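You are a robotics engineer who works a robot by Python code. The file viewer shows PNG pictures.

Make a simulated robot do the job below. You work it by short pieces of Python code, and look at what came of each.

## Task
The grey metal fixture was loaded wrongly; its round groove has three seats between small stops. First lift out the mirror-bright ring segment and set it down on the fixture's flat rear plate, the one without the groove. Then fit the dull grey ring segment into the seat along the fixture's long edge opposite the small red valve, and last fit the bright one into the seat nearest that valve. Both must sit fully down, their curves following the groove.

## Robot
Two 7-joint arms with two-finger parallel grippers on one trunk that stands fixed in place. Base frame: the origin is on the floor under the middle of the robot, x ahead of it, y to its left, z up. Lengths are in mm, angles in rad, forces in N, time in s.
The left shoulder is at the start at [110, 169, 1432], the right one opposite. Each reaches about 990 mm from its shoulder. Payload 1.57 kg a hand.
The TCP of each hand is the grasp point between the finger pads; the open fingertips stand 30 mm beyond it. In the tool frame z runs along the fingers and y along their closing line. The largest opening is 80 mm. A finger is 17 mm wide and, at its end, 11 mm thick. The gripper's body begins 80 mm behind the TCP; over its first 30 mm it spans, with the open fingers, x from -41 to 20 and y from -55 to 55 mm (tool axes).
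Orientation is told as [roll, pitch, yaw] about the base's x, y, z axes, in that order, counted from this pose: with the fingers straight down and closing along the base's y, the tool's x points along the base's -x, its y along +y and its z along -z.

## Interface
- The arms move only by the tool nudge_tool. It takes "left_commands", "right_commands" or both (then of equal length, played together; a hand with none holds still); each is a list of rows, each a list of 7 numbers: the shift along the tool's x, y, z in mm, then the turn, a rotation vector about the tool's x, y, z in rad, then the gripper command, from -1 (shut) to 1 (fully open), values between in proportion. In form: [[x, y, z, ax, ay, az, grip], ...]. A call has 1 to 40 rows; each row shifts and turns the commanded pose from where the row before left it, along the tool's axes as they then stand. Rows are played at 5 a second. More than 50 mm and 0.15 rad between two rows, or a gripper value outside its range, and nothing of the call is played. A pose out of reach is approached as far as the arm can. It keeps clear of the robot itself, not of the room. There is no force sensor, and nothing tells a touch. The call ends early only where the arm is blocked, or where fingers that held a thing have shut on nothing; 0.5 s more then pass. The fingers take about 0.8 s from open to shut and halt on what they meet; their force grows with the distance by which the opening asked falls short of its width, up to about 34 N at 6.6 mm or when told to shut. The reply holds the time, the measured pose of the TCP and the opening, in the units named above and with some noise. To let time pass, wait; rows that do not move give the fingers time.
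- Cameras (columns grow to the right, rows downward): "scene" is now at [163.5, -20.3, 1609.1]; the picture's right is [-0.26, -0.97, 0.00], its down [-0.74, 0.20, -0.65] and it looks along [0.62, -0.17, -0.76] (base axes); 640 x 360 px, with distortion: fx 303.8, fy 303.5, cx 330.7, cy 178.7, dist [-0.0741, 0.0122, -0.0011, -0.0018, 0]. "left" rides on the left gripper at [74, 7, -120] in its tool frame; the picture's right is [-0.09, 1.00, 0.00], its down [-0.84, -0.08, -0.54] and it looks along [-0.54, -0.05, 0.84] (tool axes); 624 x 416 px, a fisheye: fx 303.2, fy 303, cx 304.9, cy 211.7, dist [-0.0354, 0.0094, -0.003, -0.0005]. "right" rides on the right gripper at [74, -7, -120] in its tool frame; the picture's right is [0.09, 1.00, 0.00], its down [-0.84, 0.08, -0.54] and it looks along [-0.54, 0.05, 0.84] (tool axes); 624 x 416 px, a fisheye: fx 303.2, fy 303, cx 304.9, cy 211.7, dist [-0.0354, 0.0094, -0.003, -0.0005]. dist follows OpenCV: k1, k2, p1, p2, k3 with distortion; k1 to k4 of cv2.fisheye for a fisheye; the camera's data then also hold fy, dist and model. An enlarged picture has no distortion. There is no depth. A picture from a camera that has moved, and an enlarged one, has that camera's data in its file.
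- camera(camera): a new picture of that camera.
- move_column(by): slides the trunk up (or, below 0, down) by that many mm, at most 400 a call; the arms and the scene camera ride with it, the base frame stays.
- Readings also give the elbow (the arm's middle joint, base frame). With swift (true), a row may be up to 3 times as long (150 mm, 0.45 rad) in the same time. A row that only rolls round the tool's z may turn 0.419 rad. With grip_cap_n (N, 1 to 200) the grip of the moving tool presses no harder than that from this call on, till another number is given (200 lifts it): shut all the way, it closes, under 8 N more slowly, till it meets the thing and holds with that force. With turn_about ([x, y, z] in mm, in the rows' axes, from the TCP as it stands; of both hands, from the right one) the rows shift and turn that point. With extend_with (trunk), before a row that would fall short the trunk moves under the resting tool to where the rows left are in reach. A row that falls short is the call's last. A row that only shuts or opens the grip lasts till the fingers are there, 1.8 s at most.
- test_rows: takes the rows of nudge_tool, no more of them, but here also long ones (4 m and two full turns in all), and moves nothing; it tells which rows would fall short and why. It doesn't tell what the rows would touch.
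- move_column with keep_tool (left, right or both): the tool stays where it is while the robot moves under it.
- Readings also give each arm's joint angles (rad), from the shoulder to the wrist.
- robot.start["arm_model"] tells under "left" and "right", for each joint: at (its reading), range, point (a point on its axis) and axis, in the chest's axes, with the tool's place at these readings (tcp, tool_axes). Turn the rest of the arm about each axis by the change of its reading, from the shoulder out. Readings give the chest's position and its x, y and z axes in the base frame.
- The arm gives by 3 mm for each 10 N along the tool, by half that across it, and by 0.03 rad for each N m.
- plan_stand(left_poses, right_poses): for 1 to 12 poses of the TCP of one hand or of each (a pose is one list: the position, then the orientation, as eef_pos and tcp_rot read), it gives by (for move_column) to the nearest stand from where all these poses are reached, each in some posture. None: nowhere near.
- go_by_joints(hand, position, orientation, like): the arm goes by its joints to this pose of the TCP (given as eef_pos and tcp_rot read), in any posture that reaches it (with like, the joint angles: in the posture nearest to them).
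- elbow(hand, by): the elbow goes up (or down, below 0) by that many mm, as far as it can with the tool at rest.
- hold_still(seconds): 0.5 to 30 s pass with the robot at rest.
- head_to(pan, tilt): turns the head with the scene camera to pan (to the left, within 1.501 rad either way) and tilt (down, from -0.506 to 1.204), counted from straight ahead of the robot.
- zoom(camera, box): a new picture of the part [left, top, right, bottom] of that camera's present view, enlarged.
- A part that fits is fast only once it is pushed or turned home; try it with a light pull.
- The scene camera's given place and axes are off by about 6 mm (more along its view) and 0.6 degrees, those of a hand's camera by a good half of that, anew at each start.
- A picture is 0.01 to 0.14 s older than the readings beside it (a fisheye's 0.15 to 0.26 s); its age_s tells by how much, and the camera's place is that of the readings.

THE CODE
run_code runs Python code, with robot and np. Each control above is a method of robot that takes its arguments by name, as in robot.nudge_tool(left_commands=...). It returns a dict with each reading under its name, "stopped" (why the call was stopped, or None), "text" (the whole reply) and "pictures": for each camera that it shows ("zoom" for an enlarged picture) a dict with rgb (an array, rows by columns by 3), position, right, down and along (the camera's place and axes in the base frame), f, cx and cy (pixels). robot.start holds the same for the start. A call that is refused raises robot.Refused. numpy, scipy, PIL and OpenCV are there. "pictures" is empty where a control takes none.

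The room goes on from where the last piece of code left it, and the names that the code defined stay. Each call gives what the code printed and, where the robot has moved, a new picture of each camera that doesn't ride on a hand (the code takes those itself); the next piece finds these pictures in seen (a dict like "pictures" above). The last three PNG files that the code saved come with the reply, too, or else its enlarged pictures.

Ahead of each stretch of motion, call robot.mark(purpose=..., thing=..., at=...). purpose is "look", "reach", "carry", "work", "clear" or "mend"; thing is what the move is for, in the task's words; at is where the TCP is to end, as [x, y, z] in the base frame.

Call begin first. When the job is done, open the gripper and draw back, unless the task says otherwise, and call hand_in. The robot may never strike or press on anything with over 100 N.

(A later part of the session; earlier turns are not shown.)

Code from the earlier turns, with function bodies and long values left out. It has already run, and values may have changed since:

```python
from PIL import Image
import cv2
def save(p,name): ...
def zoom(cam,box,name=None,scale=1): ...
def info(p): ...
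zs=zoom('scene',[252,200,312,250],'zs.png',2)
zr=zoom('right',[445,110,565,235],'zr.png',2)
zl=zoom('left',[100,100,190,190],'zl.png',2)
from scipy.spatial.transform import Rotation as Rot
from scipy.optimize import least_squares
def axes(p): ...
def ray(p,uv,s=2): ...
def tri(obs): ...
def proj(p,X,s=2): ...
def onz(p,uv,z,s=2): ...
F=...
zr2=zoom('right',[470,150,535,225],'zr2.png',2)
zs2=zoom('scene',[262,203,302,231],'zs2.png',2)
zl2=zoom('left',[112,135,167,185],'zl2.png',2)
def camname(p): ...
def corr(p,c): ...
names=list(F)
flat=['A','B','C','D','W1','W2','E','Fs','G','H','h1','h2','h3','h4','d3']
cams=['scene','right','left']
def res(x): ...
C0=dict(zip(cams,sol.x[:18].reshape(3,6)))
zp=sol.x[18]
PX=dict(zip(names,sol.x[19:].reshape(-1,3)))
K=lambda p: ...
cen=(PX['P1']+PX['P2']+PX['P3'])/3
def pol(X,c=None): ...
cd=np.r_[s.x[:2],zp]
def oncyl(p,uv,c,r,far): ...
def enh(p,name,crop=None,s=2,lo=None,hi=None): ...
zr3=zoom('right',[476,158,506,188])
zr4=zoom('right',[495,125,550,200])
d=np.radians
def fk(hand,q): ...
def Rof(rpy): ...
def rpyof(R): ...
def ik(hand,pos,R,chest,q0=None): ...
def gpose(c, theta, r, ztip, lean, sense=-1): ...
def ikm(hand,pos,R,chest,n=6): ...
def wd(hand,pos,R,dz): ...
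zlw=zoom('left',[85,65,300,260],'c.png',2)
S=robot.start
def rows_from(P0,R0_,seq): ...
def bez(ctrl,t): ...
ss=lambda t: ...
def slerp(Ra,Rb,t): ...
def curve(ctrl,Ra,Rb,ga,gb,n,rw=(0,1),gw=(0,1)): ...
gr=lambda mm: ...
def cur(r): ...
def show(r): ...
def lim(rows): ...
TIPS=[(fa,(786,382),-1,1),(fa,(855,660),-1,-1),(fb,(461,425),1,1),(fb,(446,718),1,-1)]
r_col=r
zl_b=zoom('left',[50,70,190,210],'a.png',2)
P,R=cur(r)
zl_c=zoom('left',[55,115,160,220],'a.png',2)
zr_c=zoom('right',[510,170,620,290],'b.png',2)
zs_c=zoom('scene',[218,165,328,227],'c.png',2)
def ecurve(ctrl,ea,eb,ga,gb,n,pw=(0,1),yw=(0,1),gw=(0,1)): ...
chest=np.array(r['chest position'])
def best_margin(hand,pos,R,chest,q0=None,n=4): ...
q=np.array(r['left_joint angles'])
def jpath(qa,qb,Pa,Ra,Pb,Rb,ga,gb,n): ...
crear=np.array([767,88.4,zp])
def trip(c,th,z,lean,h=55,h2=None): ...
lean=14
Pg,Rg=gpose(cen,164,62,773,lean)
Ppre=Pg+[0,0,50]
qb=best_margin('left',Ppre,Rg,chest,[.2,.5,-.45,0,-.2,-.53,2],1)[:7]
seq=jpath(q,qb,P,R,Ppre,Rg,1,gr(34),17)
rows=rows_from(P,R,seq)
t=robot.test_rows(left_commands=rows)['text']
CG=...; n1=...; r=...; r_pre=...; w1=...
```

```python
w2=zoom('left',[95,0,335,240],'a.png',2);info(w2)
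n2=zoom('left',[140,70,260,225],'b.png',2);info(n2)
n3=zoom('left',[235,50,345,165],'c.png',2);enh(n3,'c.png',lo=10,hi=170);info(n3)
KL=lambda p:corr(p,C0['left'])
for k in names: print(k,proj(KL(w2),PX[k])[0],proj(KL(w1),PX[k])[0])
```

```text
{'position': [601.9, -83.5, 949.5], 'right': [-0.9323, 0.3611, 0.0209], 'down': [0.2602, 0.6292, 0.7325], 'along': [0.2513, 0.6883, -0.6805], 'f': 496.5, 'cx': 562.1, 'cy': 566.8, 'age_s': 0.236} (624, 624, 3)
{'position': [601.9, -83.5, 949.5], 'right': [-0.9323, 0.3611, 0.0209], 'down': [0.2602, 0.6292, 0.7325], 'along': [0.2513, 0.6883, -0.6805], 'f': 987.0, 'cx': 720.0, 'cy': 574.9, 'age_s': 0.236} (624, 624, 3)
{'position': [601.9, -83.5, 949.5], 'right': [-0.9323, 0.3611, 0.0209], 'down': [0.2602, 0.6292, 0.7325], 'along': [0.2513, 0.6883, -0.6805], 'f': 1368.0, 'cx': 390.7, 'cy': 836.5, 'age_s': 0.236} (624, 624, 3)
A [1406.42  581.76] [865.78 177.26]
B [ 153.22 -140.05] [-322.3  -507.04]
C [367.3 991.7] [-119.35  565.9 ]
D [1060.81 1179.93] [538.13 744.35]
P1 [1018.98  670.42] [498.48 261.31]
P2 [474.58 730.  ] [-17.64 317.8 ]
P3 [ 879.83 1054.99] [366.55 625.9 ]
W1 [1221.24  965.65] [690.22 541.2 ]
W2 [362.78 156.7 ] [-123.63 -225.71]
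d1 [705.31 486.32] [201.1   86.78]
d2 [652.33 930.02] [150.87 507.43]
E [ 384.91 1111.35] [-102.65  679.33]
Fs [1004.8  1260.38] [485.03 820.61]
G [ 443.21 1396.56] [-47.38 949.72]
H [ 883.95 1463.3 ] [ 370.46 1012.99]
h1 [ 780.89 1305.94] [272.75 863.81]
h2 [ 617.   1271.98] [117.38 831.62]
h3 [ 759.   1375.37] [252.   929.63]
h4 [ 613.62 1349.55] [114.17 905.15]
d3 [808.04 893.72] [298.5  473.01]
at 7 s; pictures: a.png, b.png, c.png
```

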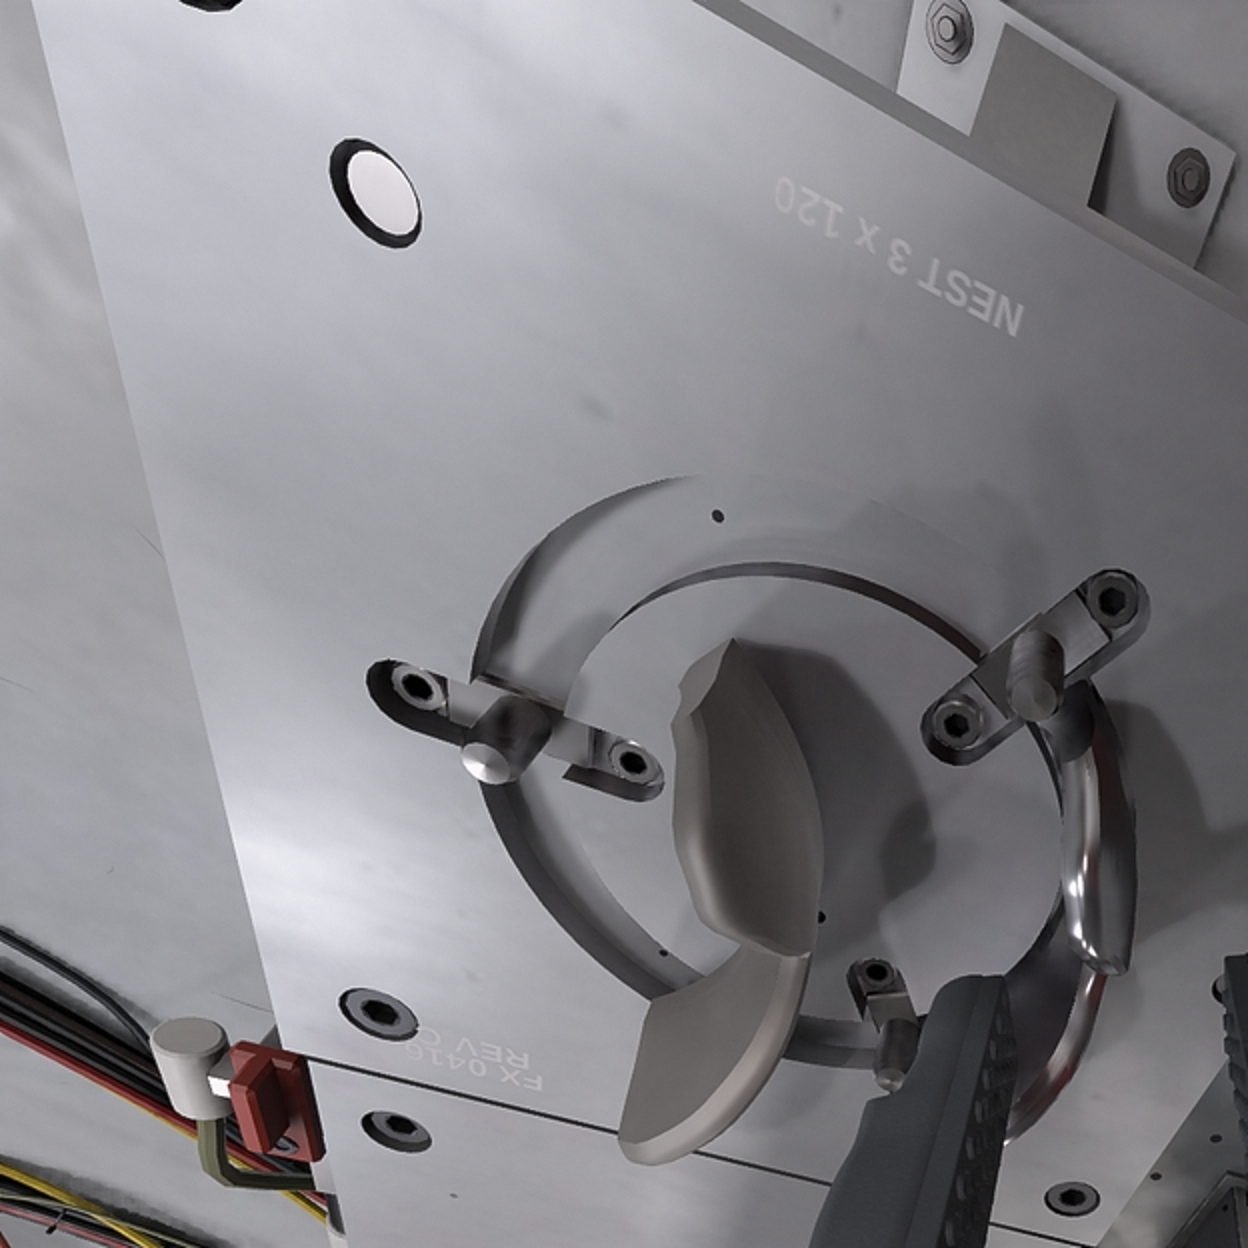

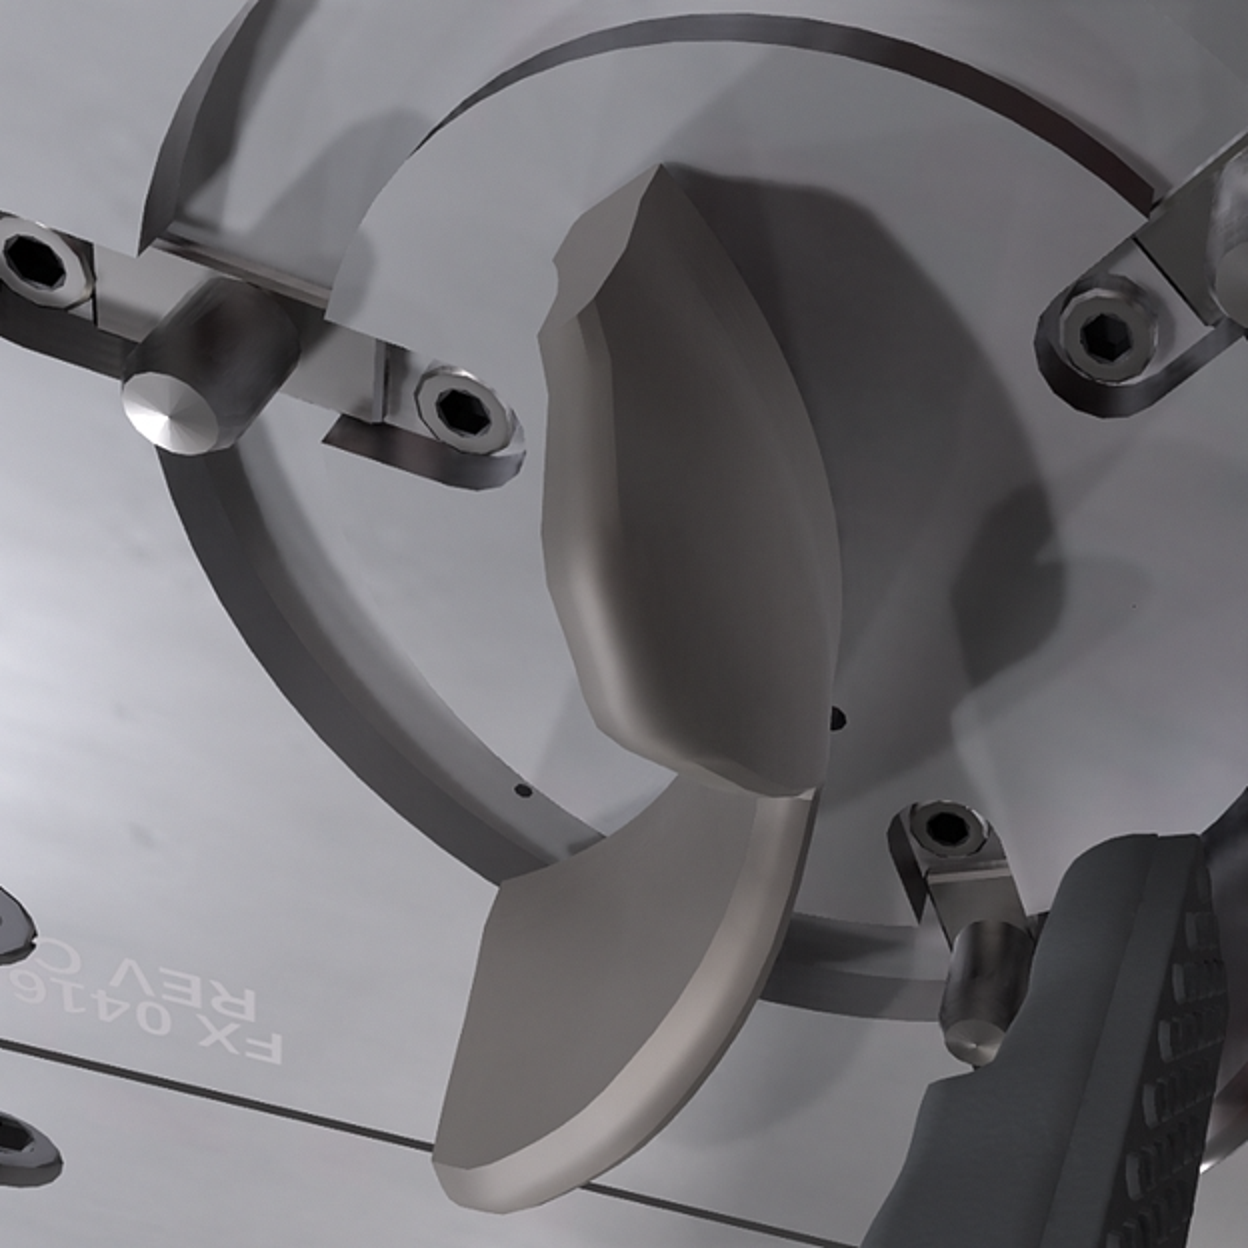

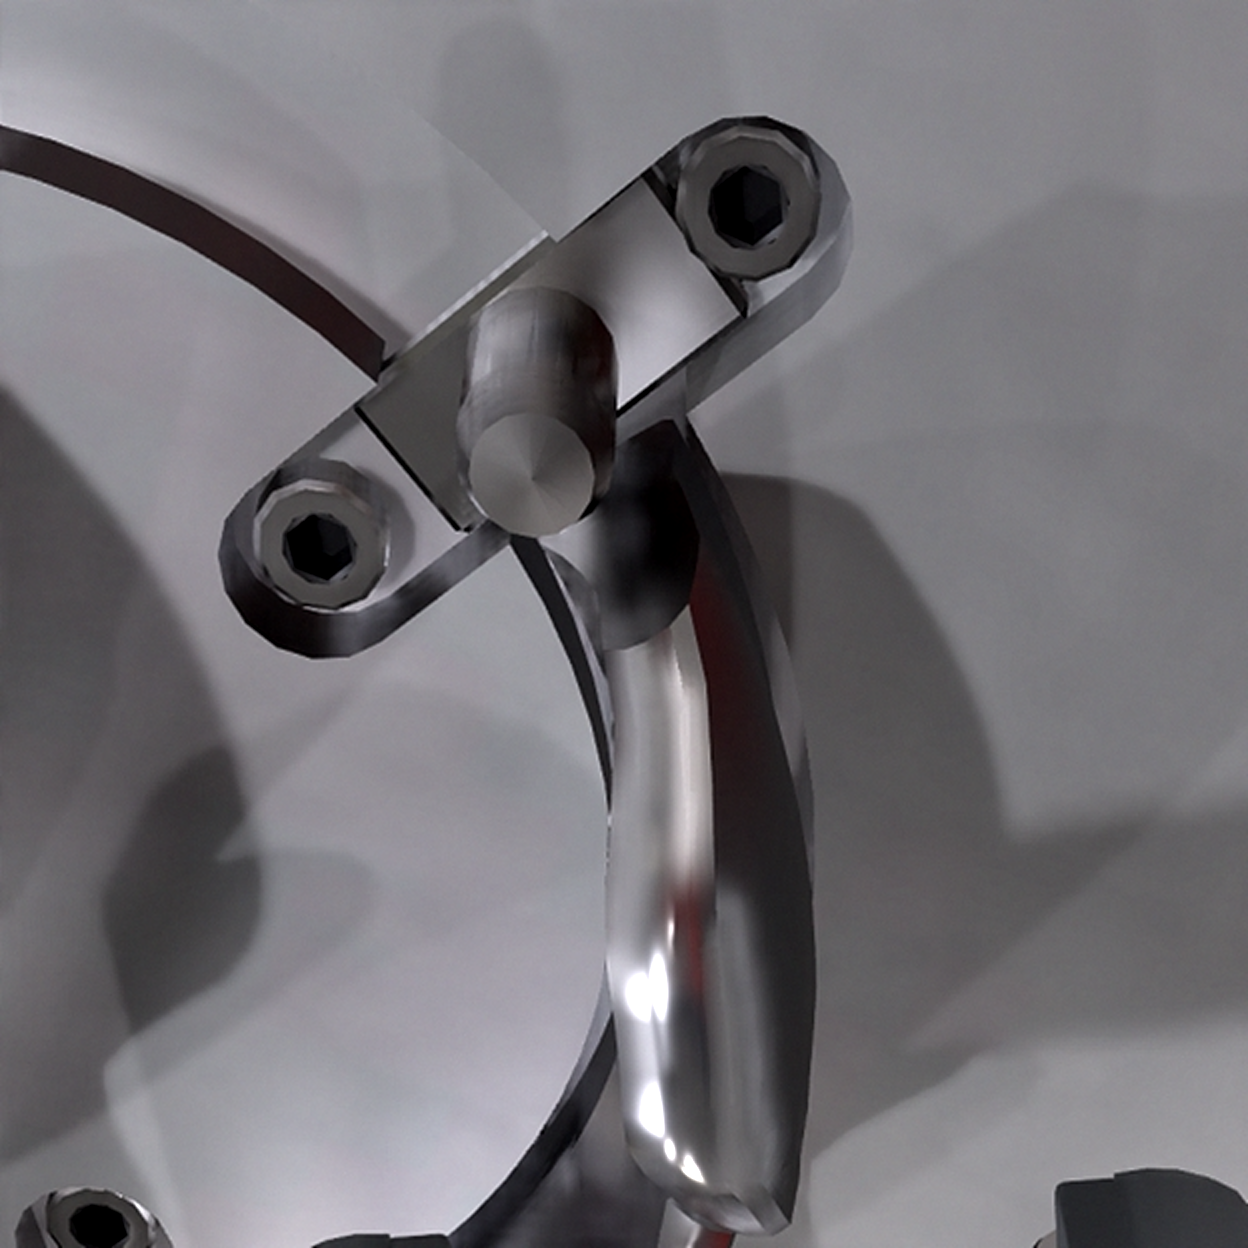

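```python
def skey(p): return tuple(np.round(p['position'],1))
STC={}
for c,ps in {'scene':[zs,zs_c],'right':[zr,zr_c],'left':[zl,zl_c,zl_b,w1]}.items():
    for p in ps: STC[skey(p)]=c
def add(p,**kw):
    for k,uv in kw.items(): F.setdefault(k,[]).append((p,uv))
add(zlw,A=(356,296),D=(777,582),Fs=(868,649),E=(687,901),H=(1163,854),G=(979,1061),h3=(992,870))
add(zl_c,A=(355,160),B=(154,810),C=(959,1196),W1=(854,426),W2=(263,797),d1=(457,707),d3=(802,802),P2=(596,960),P3=(947,829))
add(zl_b,D=(1092,902))
add(zr_c,C=(42,917),E=(82,987),W1=(905,339),P1=(531,385),P2=(108,735),P3=(569,682),Fs=(833,728),h1=(551,928),h2=(344,995),h3=(567,1006),h4=(377,1063),G=(220,1191),H=(822,1017))
add(zs_c,C=(611,31),B=(1195,281),D=(151,503),W1=(425,683),W2=(1093,304),d1=(916,409),d2=(597,252),d3=(610,369),P1=(773,533),P2=(812,204),P3=(441,360),h2=(168,38))
add(w1,A=(884,200),D=(548,762),Fs=(495,836),h2=(126,848),h4=(123,920),d1=(212,115),d2=(161,529),P1=(513,288))
add(w2,W2=(376,193),C=(378,1013),E=(397,1131),d1=(718,516))
add(n2,P2=(171,413),P3=(974,1042),d2=(523,790),d3=(834,718))
add(n3,P1=(531,478))
TIPS+=[(n1,(343,646),-1,1),(n1,(381,885),-1,-1),(n1,(947,593),1,1)]
OPEN=[79.9]*4+[34.2]*3
# nominal mount of left camera in the tool frame
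ms=[]
for rr_,p in [(S,zl),(r_col,zl_b),(r_pre,w1)]:
    Pp,Rp=cur(rr_);ms.append((Rp.T@(p['position']-Pp),Rp.T@axes(p)));print(ms[-1][0],np.round(ms[-1][1].T,4).tolist())
MP=np.mean([m[0] for m in ms],0);MR=Rot.from_matrix([m[1] for m in ms]).mean().as_matrix();print(MP)
def intool(p):
    q=dict(p);q['position']=MP;q['right'],q['down'],q['along']=MR.T;return q
def runBA(usetips=True):
    global C0,zp,PX,SC,cen,names
    names=list(F);st=list(STC);ns=len(st)
    obs=[(i,st.index(skey(p)),ray(dict(p,position=np.zeros(3),right=[1,0,0],down=[0,1,0],along=[0,0,1]),uv)[1],p['f']) for i,k in enumerate(names) for p,uv in F[k]]
    oi=np.array([o[0] for o in obs]);os_=np.array([o[1] for o in obs]);od=np.array([o[2] for o in obs]);of=np.array([o[3] for o in obs])
    rep={skey(p):p for k in names for p,uv in F[k]}
    SM=np.array([axes(rep[s]) for s in st]);SP=np.array([rep[s]['position'] for s in st]);sc=np.array([cams.index(STC[s]) for s in st])
    fl=np.array([k in flat for k in names])
    def res(x):
        C=x[:18].reshape(3,6);D=x[19:19+6*ns].reshape(ns,6);X=x[19+6*ns:].reshape(-1,3);T=C[sc]+D
        M=SM@Rot.from_rotvec(T[:,3:]).as_matrix();Pc=SP+np.einsum('nij,nj->ni',SM,T[:,:3])
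        v=X[oi]-Pc[os_];v/=np.linalg.norm(v,axis=1)[:,None]
        e=np.cross(v,np.einsum('nij,nj->ni',M[os_],od))*np.minimum(of,1200)[:,None]*2/1.0
        rr=[e.ravel(),(X[fl,2]-x[18])/.2,(D[:,:3]/.5).ravel(),(D[:,3:]/.001).ravel(),C[0,:3]/5,C[0,3:]/.008,C[1:,:3].ravel()/3,C[1:,3:].ravel()/.005]
        if usetips:
          for (p,uv,sy,sx),op in zip(TIPS,OPEN):
            o,dd=ray(corr(intool(p),C[2]),uv);rr.append(np.cross(np.array([8*sx,sy*(op/2+.5),29.5])-o,dd)/1.5)
        return np.concatenate(rr)
    X0=np.array([PX[k] if k in PX else tri(F[k])[0] for k in names])
    s=least_squares(res,np.r_[np.zeros(18),zp,np.zeros(6*ns),X0.ravel()],loss='soft_l1',x_scale='jac')
    x=s.x;C0=dict(zip(cams,x[:18].reshape(3,6)));zp=x[18];D=x[19:19+6*ns].reshape(ns,6)
    SC={k:C0[STC[k]]+D[i] for i,k in enumerate(st)};PX=dict(zip(names,x[19+6*ns:].reshape(-1,3)))
    cen=(PX['P1']+PX['P2']+PX['P3'])/3
    print('cost',s.cost,'rms px',np.sqrt(np.mean(s.fun[:3*len(obs)]**2)*1.5),'zp',zp,'cen',cen)
    for c in cams: print(c,C0[c][:3],np.degrees(C0[c][3:]))
    print(np.c_[D[:,:3],np.degrees(D[:,3:])])
    for (p,uv,sy,sx),op in zip(TIPS,OPEN):
        o,dd=ray(corr(intool(p),C0['left']),uv);print('tip',o+dd*(29.5-o[2])/dd[2],end='')
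    print()
K=lambda p:corr(p,SC[skey(p)])
runBA(False);runBA(True)
for k in ['P1','P2','P3','d1','d2']:print(k,pol(PX[k]))
```

```text
[  75.24    7.21 -119.79] [[-0.0939, 0.9956, -0.0019], [-0.8362, -0.0799, -0.5425], [-0.5403, -0.0494, 0.84]]
[  74.05    7.89 -120.01] [[-0.0923, 0.9957, -0.0039], [-0.8365, -0.0797, -0.5422], [-0.5402, -0.0468, 0.8402]]
[  72.75    7.54 -121.29] [[-0.0891, 0.996, -0.0019], [-0.8364, -0.0759, -0.5429], [-0.5408, -0.0468, 0.8398]]
[  74.02    7.55 -120.36]
cost 46.82347210937396 rms px 0.6306895852029344 zp 759.2334023819354 cen [698.     0.63 771.12]
scene [-6.43 -1.06 -2.19] [-0.34  0.13 -0.23]
right [ 1.87  0.48 -7.09] [-0.31  0.26  0.02]
left [ 0.26 -1.73  3.46] [-0.5   0.02 -0.22]
[[-0.06  0.02  0.05 -0.02 -0.   -0.02]
 [ 0.02 -0.03 -0.07  0.01  0.    0.02]
 [ 0.21  0.03  0.16 -0.01  0.01 -0.03]
 [-0.16 -0.02 -0.26  0.   -0.    0.03]
 [ 0.2   0.44  0.23 -0.07  0.1  -0.01]
 [-0.3  -0.05 -0.71  0.02 -0.1  -0.04]
 [ 0.08 -0.43  0.31  0.02  0.    0.05]]
tip [  9.74 -39.79  29.5 ]tip [ -6.55 -39.88  29.5 ]tip [ 9.76 40.73 29.5 ]tip [-6.65 40.71 29.5 ]tip [  9.6  -17.08  29.5 ]tip [ -6.4  -17.22  29.5 ]tip [ 9.79 18.12 29.5 ]
cost 47.22618192506333 rms px 0.6304566385718604 zp 760.8158710672197 cen [698.38   0.87 772.68]
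scene [-7.23 -1.87 -1.95] [-0.33  0.15 -0.2 ]
right [ 2.58  1.41 -7.89] [-0.31  0.23  0.06]
left [ 0.05 -0.33  3.02] [-0.5  -0.   -0.18]
[[-0.05  0.03  0.05 -0.02  0.   -0.02]
 [ 0.01 -0.05 -0.07  0.02  0.    0.02]
 [ 0.21  0.01  0.2  -0.01  0.01 -0.03]
 [-0.14  0.02 -0.31 -0.   -0.    0.03]
 [ 0.21  0.38  0.25 -0.06  0.11 -0.01]
 [-0.26 -0.08 -0.76  0.02 -0.09 -0.04]
 [ 0.04 -0.47  0.24  0.02 -0.    0.04]]
tip [  8.38 -40.5   29.5 ]tip [ -8.05 -40.61  29.5 ]tip [ 8.33 40.64 29.5 ]tip [-8.21 40.61 29.5 ]tip [  8.21 -17.62  29.5 ]tip [ -7.91 -17.77  29.5 ]tip [ 8.37 17.86 29.5 ]
P1 [  58.36 -165.04   11.95]
P2 [ 58.22 -45.03  11.78]
P3 [58.28 74.84 11.88]
d1 [  57.87 -105.16   -7.68]
d2 [57.72 15.12 -7.78]
at 7 s; pictures: none, as the robot has not moved
```

```python
ya=np.radians(5.28);ti=np.radians(32.85)
MR=Rot.from_rotvec([0,0,ya]).as_matrix()@np.array([[0,1,0],[-np.cos(ti),0,-np.sin(ti)],[-np.sin(ti),0,np.cos(ti)]]).T;MP=np.array([74,7,-120.])
def tcp_from(p):
    R=axes(p)@MR.T;return np.array(p['position'])-R@MP,R
for p in [zl,zl_b,w1]:
    a,b=tcp_from(p);print(a,np.round(rpyof(b),4).tolist())
T={'LBO':[(zs2,(975,573)),(zr3,(354,455)),(n2,(661,164)),(zr_c,(203,537)),(zs_c,(846,382))],
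'L2':[(zr3,(415,491)),(n2,(640,200))],'L3':[(zr3,(520,525)),(n2,(627,250))],'L4':[(zr3,(583,575)),(n2,(593,300))],
'L5':[(zr3,(591,603)),(n2,(578,315))],'LTI':[(zr3,(558,653)),(n2,(538,332))],'L8':[(zr3,(480,620)),(n2,(555,295))],'L9':[(zr3,(374,617)),(n2,(553,260))],'LBI':[(zr3,(309,565)),(n2,(580,214))],
'HBI':[(zr2,(396,905)),(n2,(500,881)),(zr_c,(256,768))],
'HTI':[(zr2,(660,1088)),(n2,(433,1156)),(zr_c,(437,902)),(zs2,(335,77))],
'HBO':[(zl2,(1070,828)),(zl_c,(957,987))]}
TX={}
for k,o in T.items():
    TX[k],e=tri([(K(p),u) for p,u in o]);print(k,TX[k],np.array(e))
outer=[(zs2,u) for u in [(975,573),(900,598),(800,608),(700,598),(600,571)]]+[(zl2,u) for u in [(1070,828),(1040,740),(1005,675),(950,595),(880,520),(790,458)]]+[(n2,u) for u in [(661,164),(750,295),(800,395),(830,490),(842,590)]]
inner=[(zr2,u) for u in [(440,820),(467,700),(460,620),(430,555)]]+[(zr3,(309,565))]+[(n2,u) for u in [(560,860),(620,826),(676,775)]]
O=np.array([onz(K(p),u,zp) for p,u in outer]);I=np.array([onz(K(p),u,zp) for p,u in inner])
s=least_squares(lambda x:np.r_[np.hypot(*(O[:,:2]-x[:2]).T)-x[2],np.hypot(*(I[:,:2]-x[:2]).T)-x[3]],[750,-40,64,52])
print(s.x,s.fun);cd=np.r_[s.x[:2],zp]
for k in TX:print(k,pol(TX[k],cd))
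def curve_tri(pa,ca,pb,cb):
    cb=np.array(cb,float);tt=np.linspace(0,len(cb)-1,400);B=np.c_[np.interp(tt,range(len(cb)),cb[:,0]),np.interp(tt,range(len(cb)),cb[:,1])]
    out=[]
    for u in ca:
        rs=[tri([(pa,u),(pb,b)]) for b in B];i=int(np.argmin([x[1][0] for x in rs]));out.append((rs[i][0],rs[i][1][0]))
    return out
print('inner top edge hump2')
for X,e in curve_tri(K(n2),[(433,1156),(480,1167),(540,1138),(600,1098),(655,1035),(700,965),(735,890),(755,815)],K(zs2),[(335,77),(360,125),(385,190),(410,255),(440,330),(480,400),(520,445)]):print(pol(X,cd),e)
print('silhouettes of bright hump 1, in plane 160 deg')
a=np.radians(160);n=np.array([-np.sin(a),np.cos(a),0])
print(pol(K(n3)['position']))
for uv in [(765,640),(790,740),(812,880),(816,980),(808,1100),(795,1218),(780,1232),(740,1232),(628,1155),(607,950),(612,700)]:
    o,dd=ray(K(n3),uv);t=-((o-cen)[:2]@dd[:2])/(dd[:2]@dd[:2]);print(uv,pol(o+t*dd))
```

```text
[ 618.67  352.39 1174.9 ] [-0.0001, 0.0027, 0.0001]
[ 620.95  352.15 1024.98] [-0.0, 0.0029, 0.0007]
[636.83  11.92 851.52] [-0.0019, -0.2497, 1.291]
LBO [689.7  -39.36 761.01] [0.14 0.15 0.05 0.46 0.35]
L2 [689.42 -39.45 769.34] [0.02 0.02]
L3 [687.14 -39.38 781.25] [0.05 0.05]
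L4 [687.72 -39.32 789.59] [0.11 0.11]
L5 [688.99 -39.11 791.18] [0.14 0.14]
LTI [693.42 -38.88 790.25] [0.18 0.18]
L8 [695.09 -38.49 781.06] [0.04 0.04]
L9 [699.78 -38.03 769.64] [0.14 0.14]
LBI [699.45 -38.38 760.71] [0.03 0.03]
HBI [758.18  21.39 761.84] [0.33 0.5  0.74]
HTI [757.4   27.07 802.2 ] [0.43 0.27 0.12 0.26]
HBO [758.34  33.28 764.71] [0.2 0.2]
[751.82 -30.77  62.74  52.49] [-0.08  0.5   0.22 -0.4  -0.59 -0.7  -0.23  0.01  0.67  1.18  0.35 -0.19 -0.32 -0.18 -0.12 -0.12  0.55 -0.17 -0.22 -0.37  0.51  0.24 -0.18 -0.36]
LBO [  62.71 -172.13    0.2 ]
L2 [  63.   -172.08    8.53]
L3 [  65.25 -172.42   20.44]
L4 [  64.66 -172.41   28.77]
L5 [  63.37 -172.44   30.37]
LTI [  58.95 -172.1    29.44]
L8 [  57.25 -172.25   20.24]
L9 [  52.54 -172.06    8.82]
LBI [  52.92 -171.74   -0.1 ]
HBI [52.55 83.05  1.02]
HTI [58.11 84.49 41.38]
HBO [64.39 84.19  3.89]
inner top edge hump2
[58.16 84.32 40.89] 0.11873723131113528
[56.45 94.2  47.22] 0.011677149189594239
[ 56.2  103.78  47.83] 0.016355991451104553
[ 57.34 111.87  46.32] 0.0043864211662888565
[ 58.65 117.83  40.88] 0.03065443782670453
[ 59.67 122.26  33.66] 0.034418649869676306
[ 60.   126.69  26.14] 0.01367246843284393
[ 59.32 130.85  18.89] 0.01582956591767449
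silhouettes of bright hump 1, in plane 160 deg
[ 126.61 -139.28  185.89]
(765, 640) [ 62.59 160.35 -30.99]
(790, 740) [ 64.31 161.25 -12.67]
(812, 880) [ 65.49 161.87   8.81]
(816, 980) [ 65.43 161.84  21.59]
(808, 1100) [ 64.51 161.35  34.78]
(795, 1218) [ 63.36 160.75  46.41]
(780, 1232) [ 62.38 160.24  47.06]
(740, 1232) [ 59.8  158.91  45.19]
(628, 1155) [ 52.28 155.11  32.25]
(607, 950) [ 50.23 154.09   5.83]
(612, 700) [ 49.74 153.85 -32.41]
at 7 s; pictures: none, as the robot has not moved
```

```python
for o in [[(n2,(597,722)),(zr3,(970,882))],[(n2,(597,722)),(zl2,(300,558))],[(n2,(597,722)),(zs2,(722,345))],[(n2,(548,585)),(zl2,(215,533))],[(n2,(548,585)),(zs2,(800,352))]]:
    X,e=tri([(K(p),u) for p,u in o]);print(pol(X,cd),e[0])
for o in [[(n3,(628,1155)),(zr4,(725,552))],[(n3,(628,1155)),(zl,(500,479))],[(n3,(603,650)),(zr4,(420,398))],[(n3,(690,600)),(zr4,(445,340))],[(zr4,(708,1050)),(zr_c,(712,720)),(zs,(368,328)),(zs_c,(420,338))]]:
    X,e=tri([(K(p),u) for p,u in o]);print('bright',X,pol(X),np.array(e))
zs_d=zoom('scene',[218,165,328,227],'a.png',2);zr_d=zoom('right',[515,165,620,270],'b.png',2)
```

```text
[ 53.2  162.64  47.24] 0.393645879552376
[ 53.41 162.87  46.97] 0.016398221447243795
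[ 52.2  161.16  44.61] 0.03944403064615321
[ 54.   174.68  43.8 ] 0.02389707236160479
[ 49.38 171.11  37.4 ] 0.5324630383315517
bright [648.47  17.58 800.81] [ 52.64 161.48  39.99] [0.05 0.05]
bright [648.13  17.57 800.8 ] [ 52.95 161.61  39.99] [0.36 0.36]
bright [640.01  -6.93 783.68] [  58.89 -172.39   22.87] [0.09 0.09]
bright [633.82  -8.05 783.98] [  65.17 -172.13   23.16] [0.27 0.27]
bright [705.22  58.62 793.31] [58.16 83.25 32.49] [0.89 0.36 0.57 0.16]
at 7 s; pictures: a.png, b.png
```

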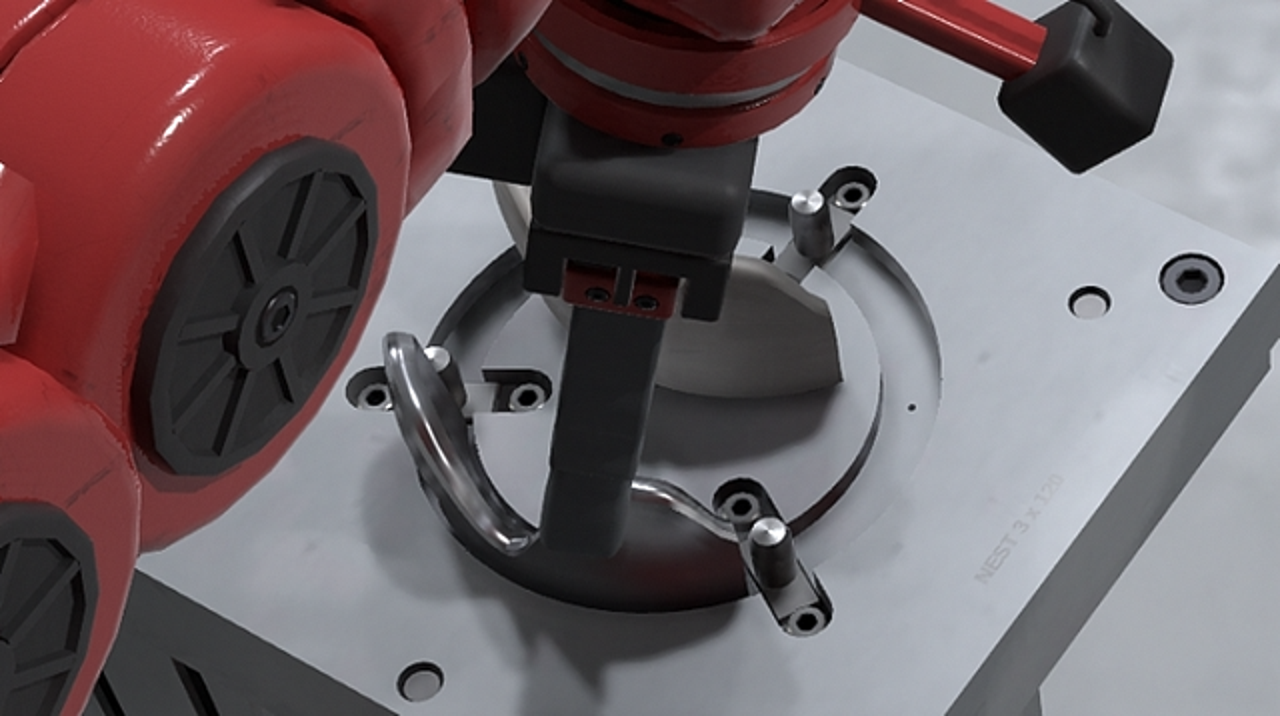

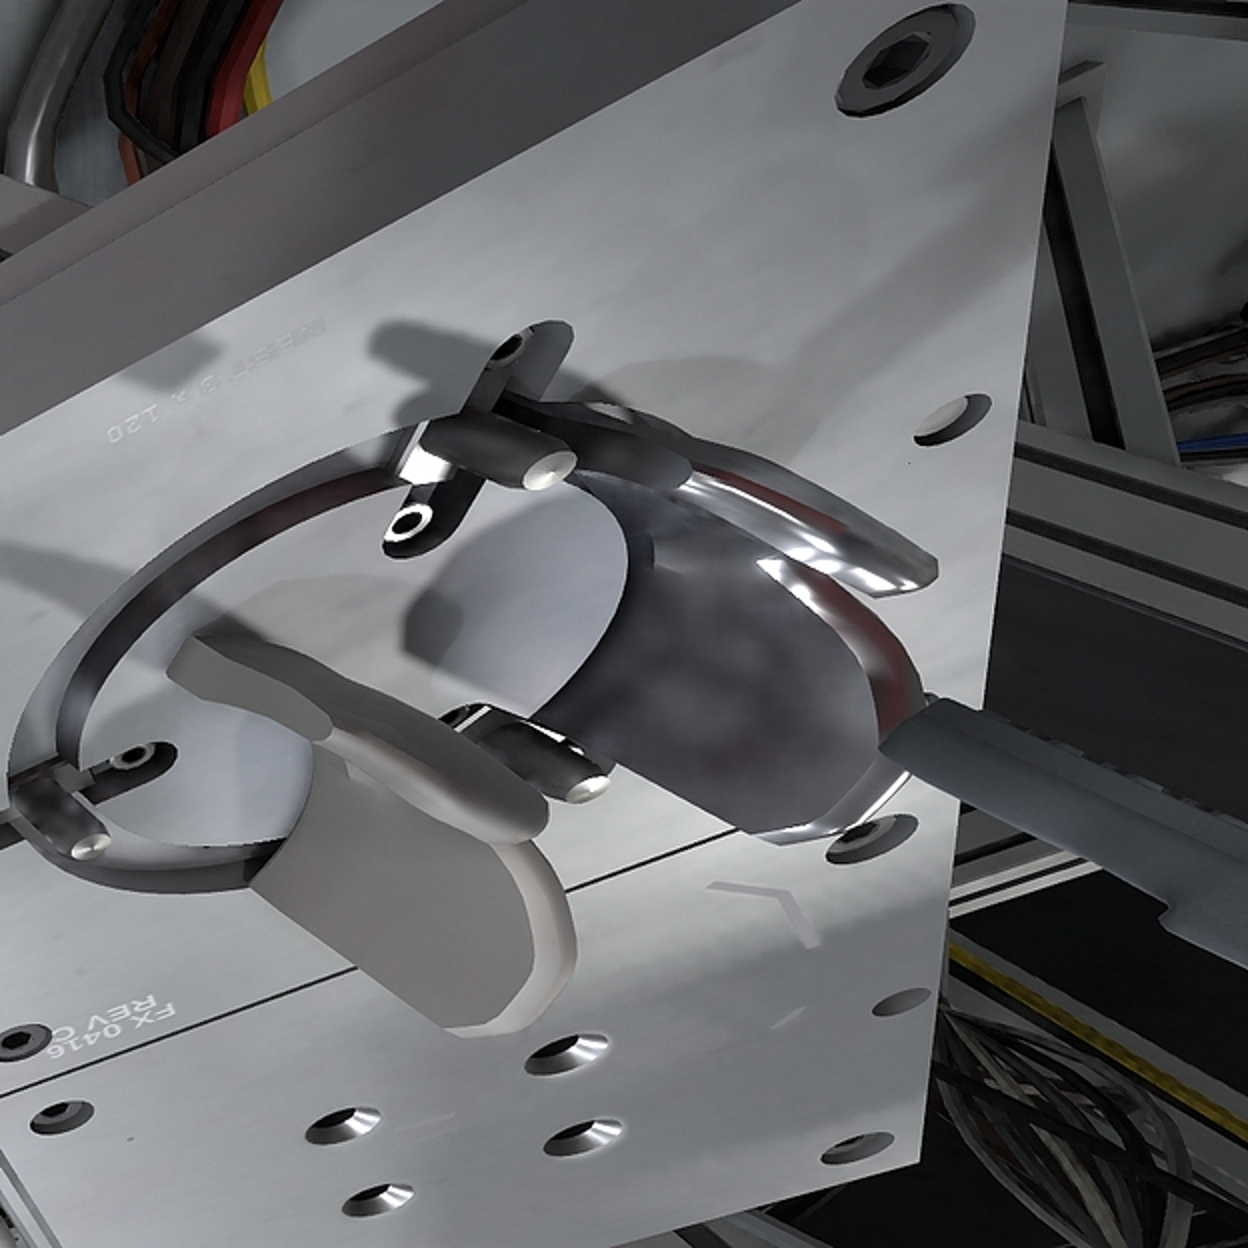

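```python
def now():
    p=robot.camera(camera='left')['pictures']['left'];return tcp_from(p)
def go(seq,P,R,**kw):
    global r,CG
    rows=rows_from(P,R,seq);t=robot.test_rows(left_commands=rows)['text']
    if not t.startswith('every'): print('NOT RUN',t);return False
    r=robot.nudge_tool(left_commands=rows,**kw);show(r);CG=seq[-1][2]
    a,b=now();print('tcp',a,'err',a-seq[-1][0],'rot err deg',np.degrees(Rot.from_matrix(b@seq[-1][1].T).as_rotvec()));return True
Pg,Rg=gpose(cen,164,59.5,769,14);Pg=Pg+2*np.array([np.cos(d(74)),np.sin(d(74)),0])
P,R=now();print(P,Pg)
robot.mark(purpose='reach',thing='mirror-bright ring segment',at=[float(v) for v in Pg])
go(curve([P,Pg+[0,0,35],Pg],R,Rg,gr(34),gr(26),7),P,R)
g1=zoom('left',[130,50,400,330],'a.png',2);zr_e=zoom('right',[515,165,620,270],'b.png',2);zs_e=zoom('scene',[218,165,328,227],'c.png',2)
```

```text
[636.83  11.92 851.52] [639.73  12.21 798.11]
{'stopped': None, 'time_s': 8.8, 'left_eef_pos': [640.2, 10.2, 797.0], 'left_tcp_rot': [0.004, -0.24, 1.287], 'left_opening': 25.1, 'left_joint angles': [0.356, 0.531, -0.522, -0.038, -0.204, -0.51, 1.995], 'left_elbow': [473.8, 62.5, 1109.9], 'right_eef_pos': [647.2, -296.6, 834.2], 'chest position': [3.4, -0.1, 1195.5]}
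tcp [638.86  11.09 797.39] err [-0.87 -1.12 -0.72] rot err deg [-0.25  0.27 -0.12]
at 9 s; pictures: scene, a.png, b.png, c.png
```

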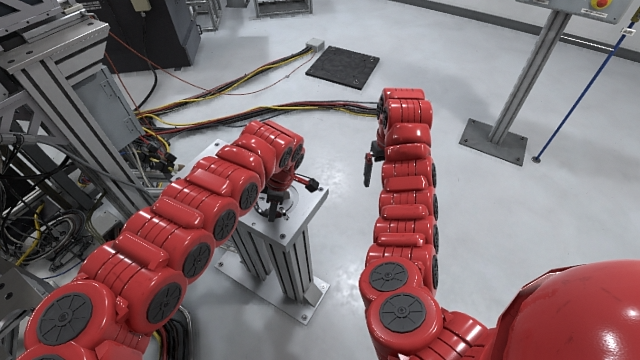

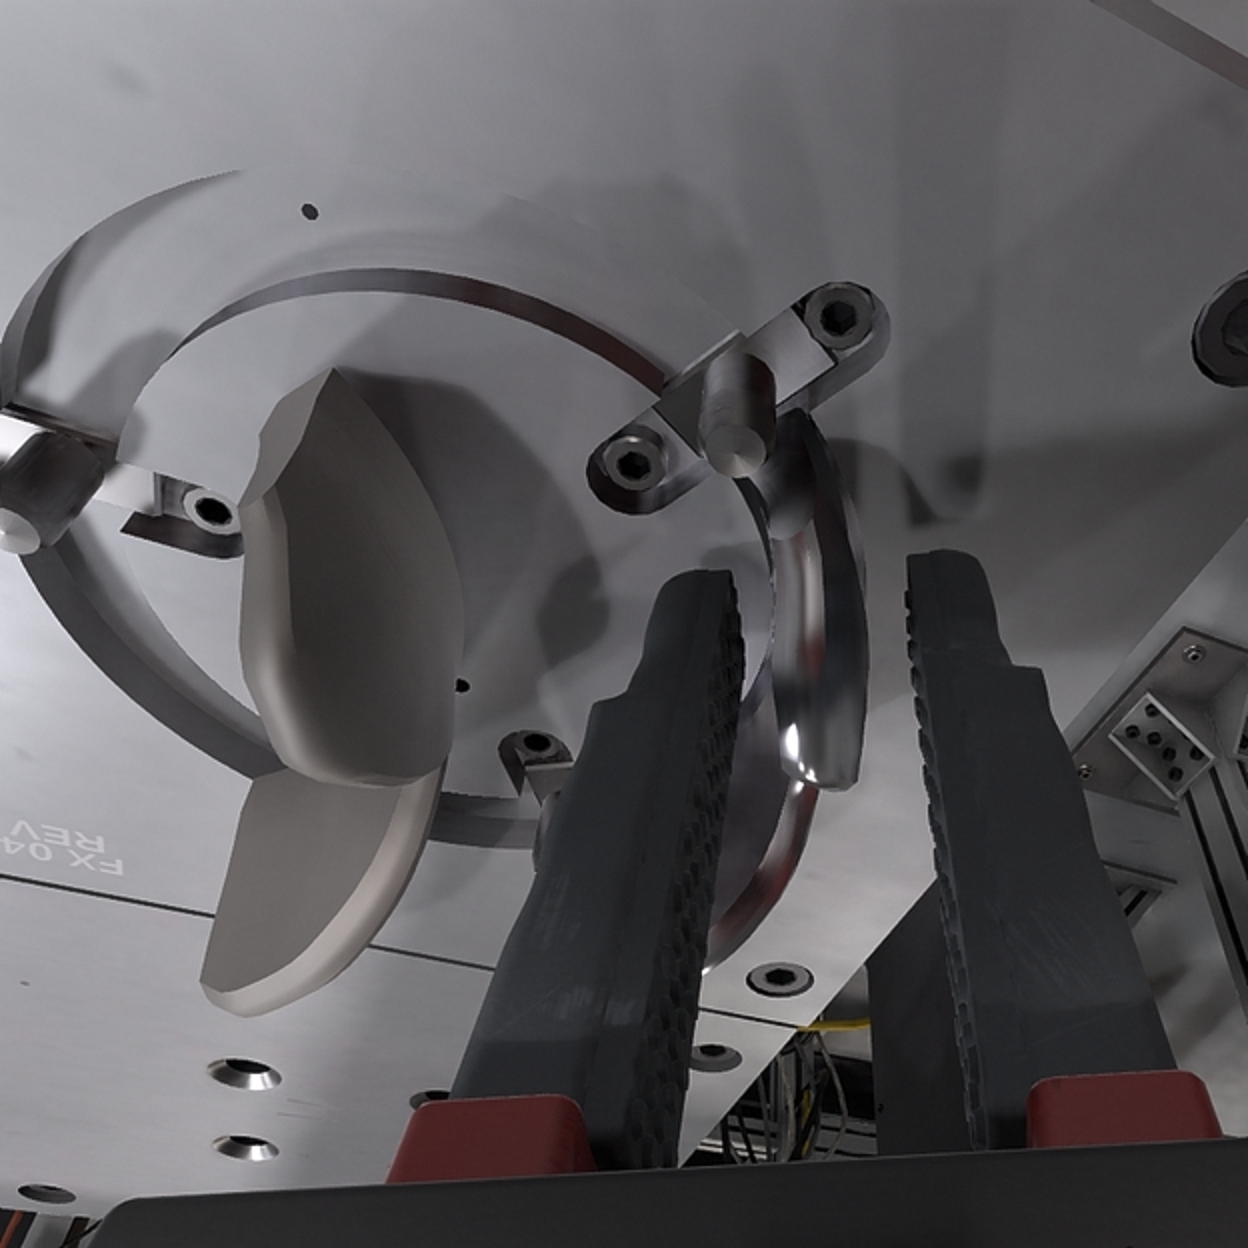

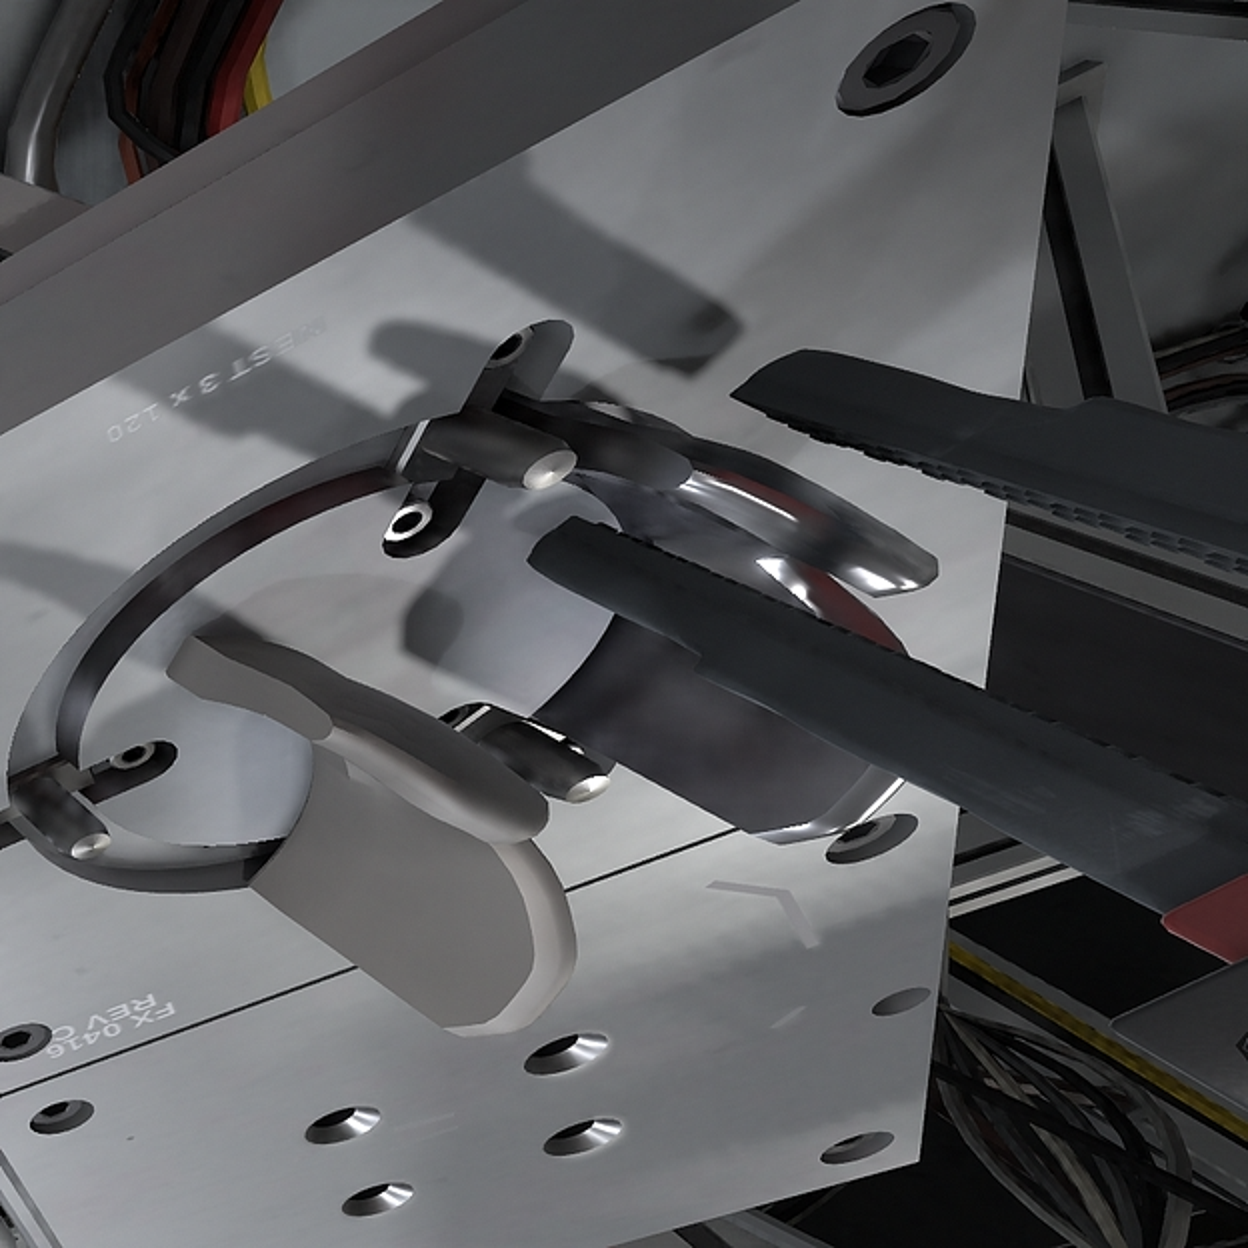

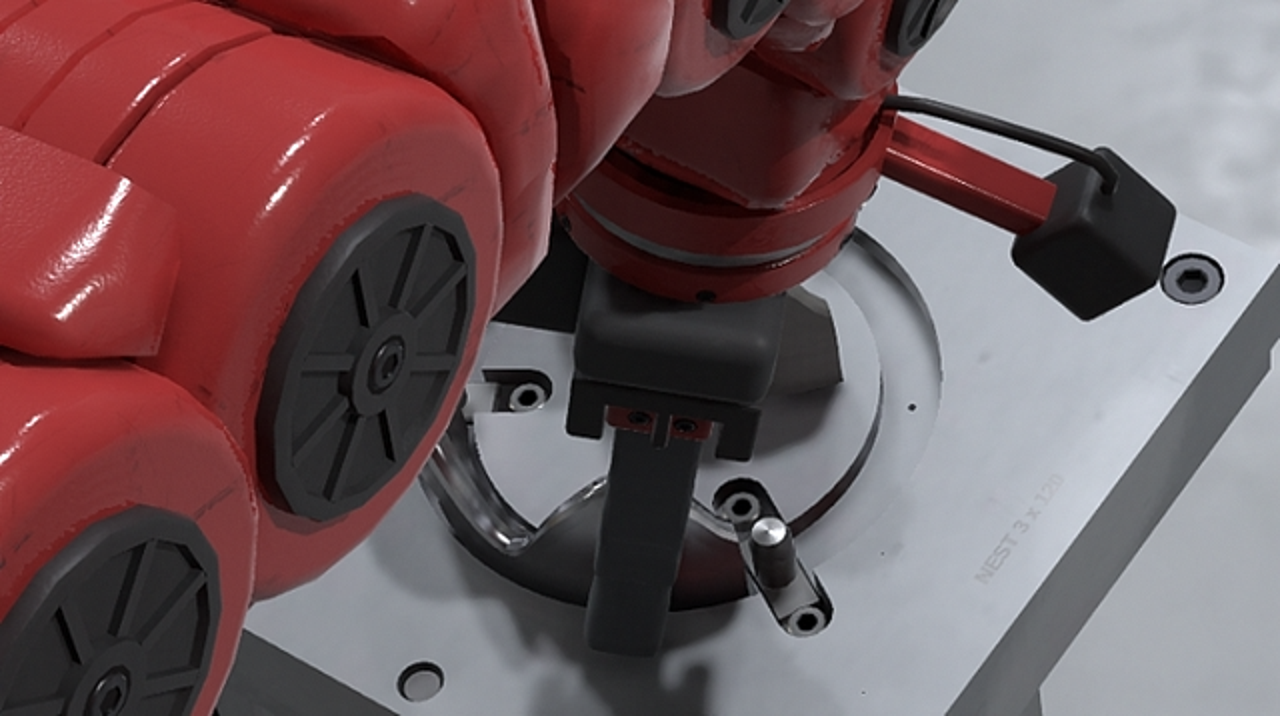

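```python
HB=[225,120,375,300]
h_before=zoom('left',HB);Pgrip,Rgrip=now()
r=robot.nudge_tool(left_commands=[[0,0,0,0,0,0,-1]]);show(r);CG=-1
h_after=zoom('left',HB);print(Pgrip,now()[0])
def side(ps,name,s=2,crop=None,gain=1):
    ims=[cv2.resize(p['rgb'],None,fx=s,fy=s,interpolation=cv2.INTER_CUBIC) for p in ps]
    if crop: ims=[a[crop[1]:crop[3],crop[0]:crop[2]] for a in ims]
    Image.fromarray(np.clip(np.hstack(ims)*float(gain),0,255).astype(np.uint8)).save(name)
side([h_before,h_after],'a.png',crop=[300,0,950,1248],gain=1.5)
zr_f=zoom('right',[515,165,620,270],'b.png',2)
```

```text
{'stopped': None, 'time_s': 9.4, 'left_eef_pos': [640.3, 10.3, 797.4], 'left_tcp_rot': [-0.004, -0.237, 1.289], 'left_opening': 12.0, 'left_joint angles': [0.374, 0.532, -0.532, -0.04, -0.199, -0.504, 2.002], 'left_elbow': [473.0, 64.9, 1110.0], 'right_eef_pos': [647.0, -296.7, 834.3], 'chest position': [3.2, -0.3, 1195.5]}
[638.86  11.09 797.39] [639.67  10.35 797.66]
at 9 s; pictures: scene, a.png, b.png
```

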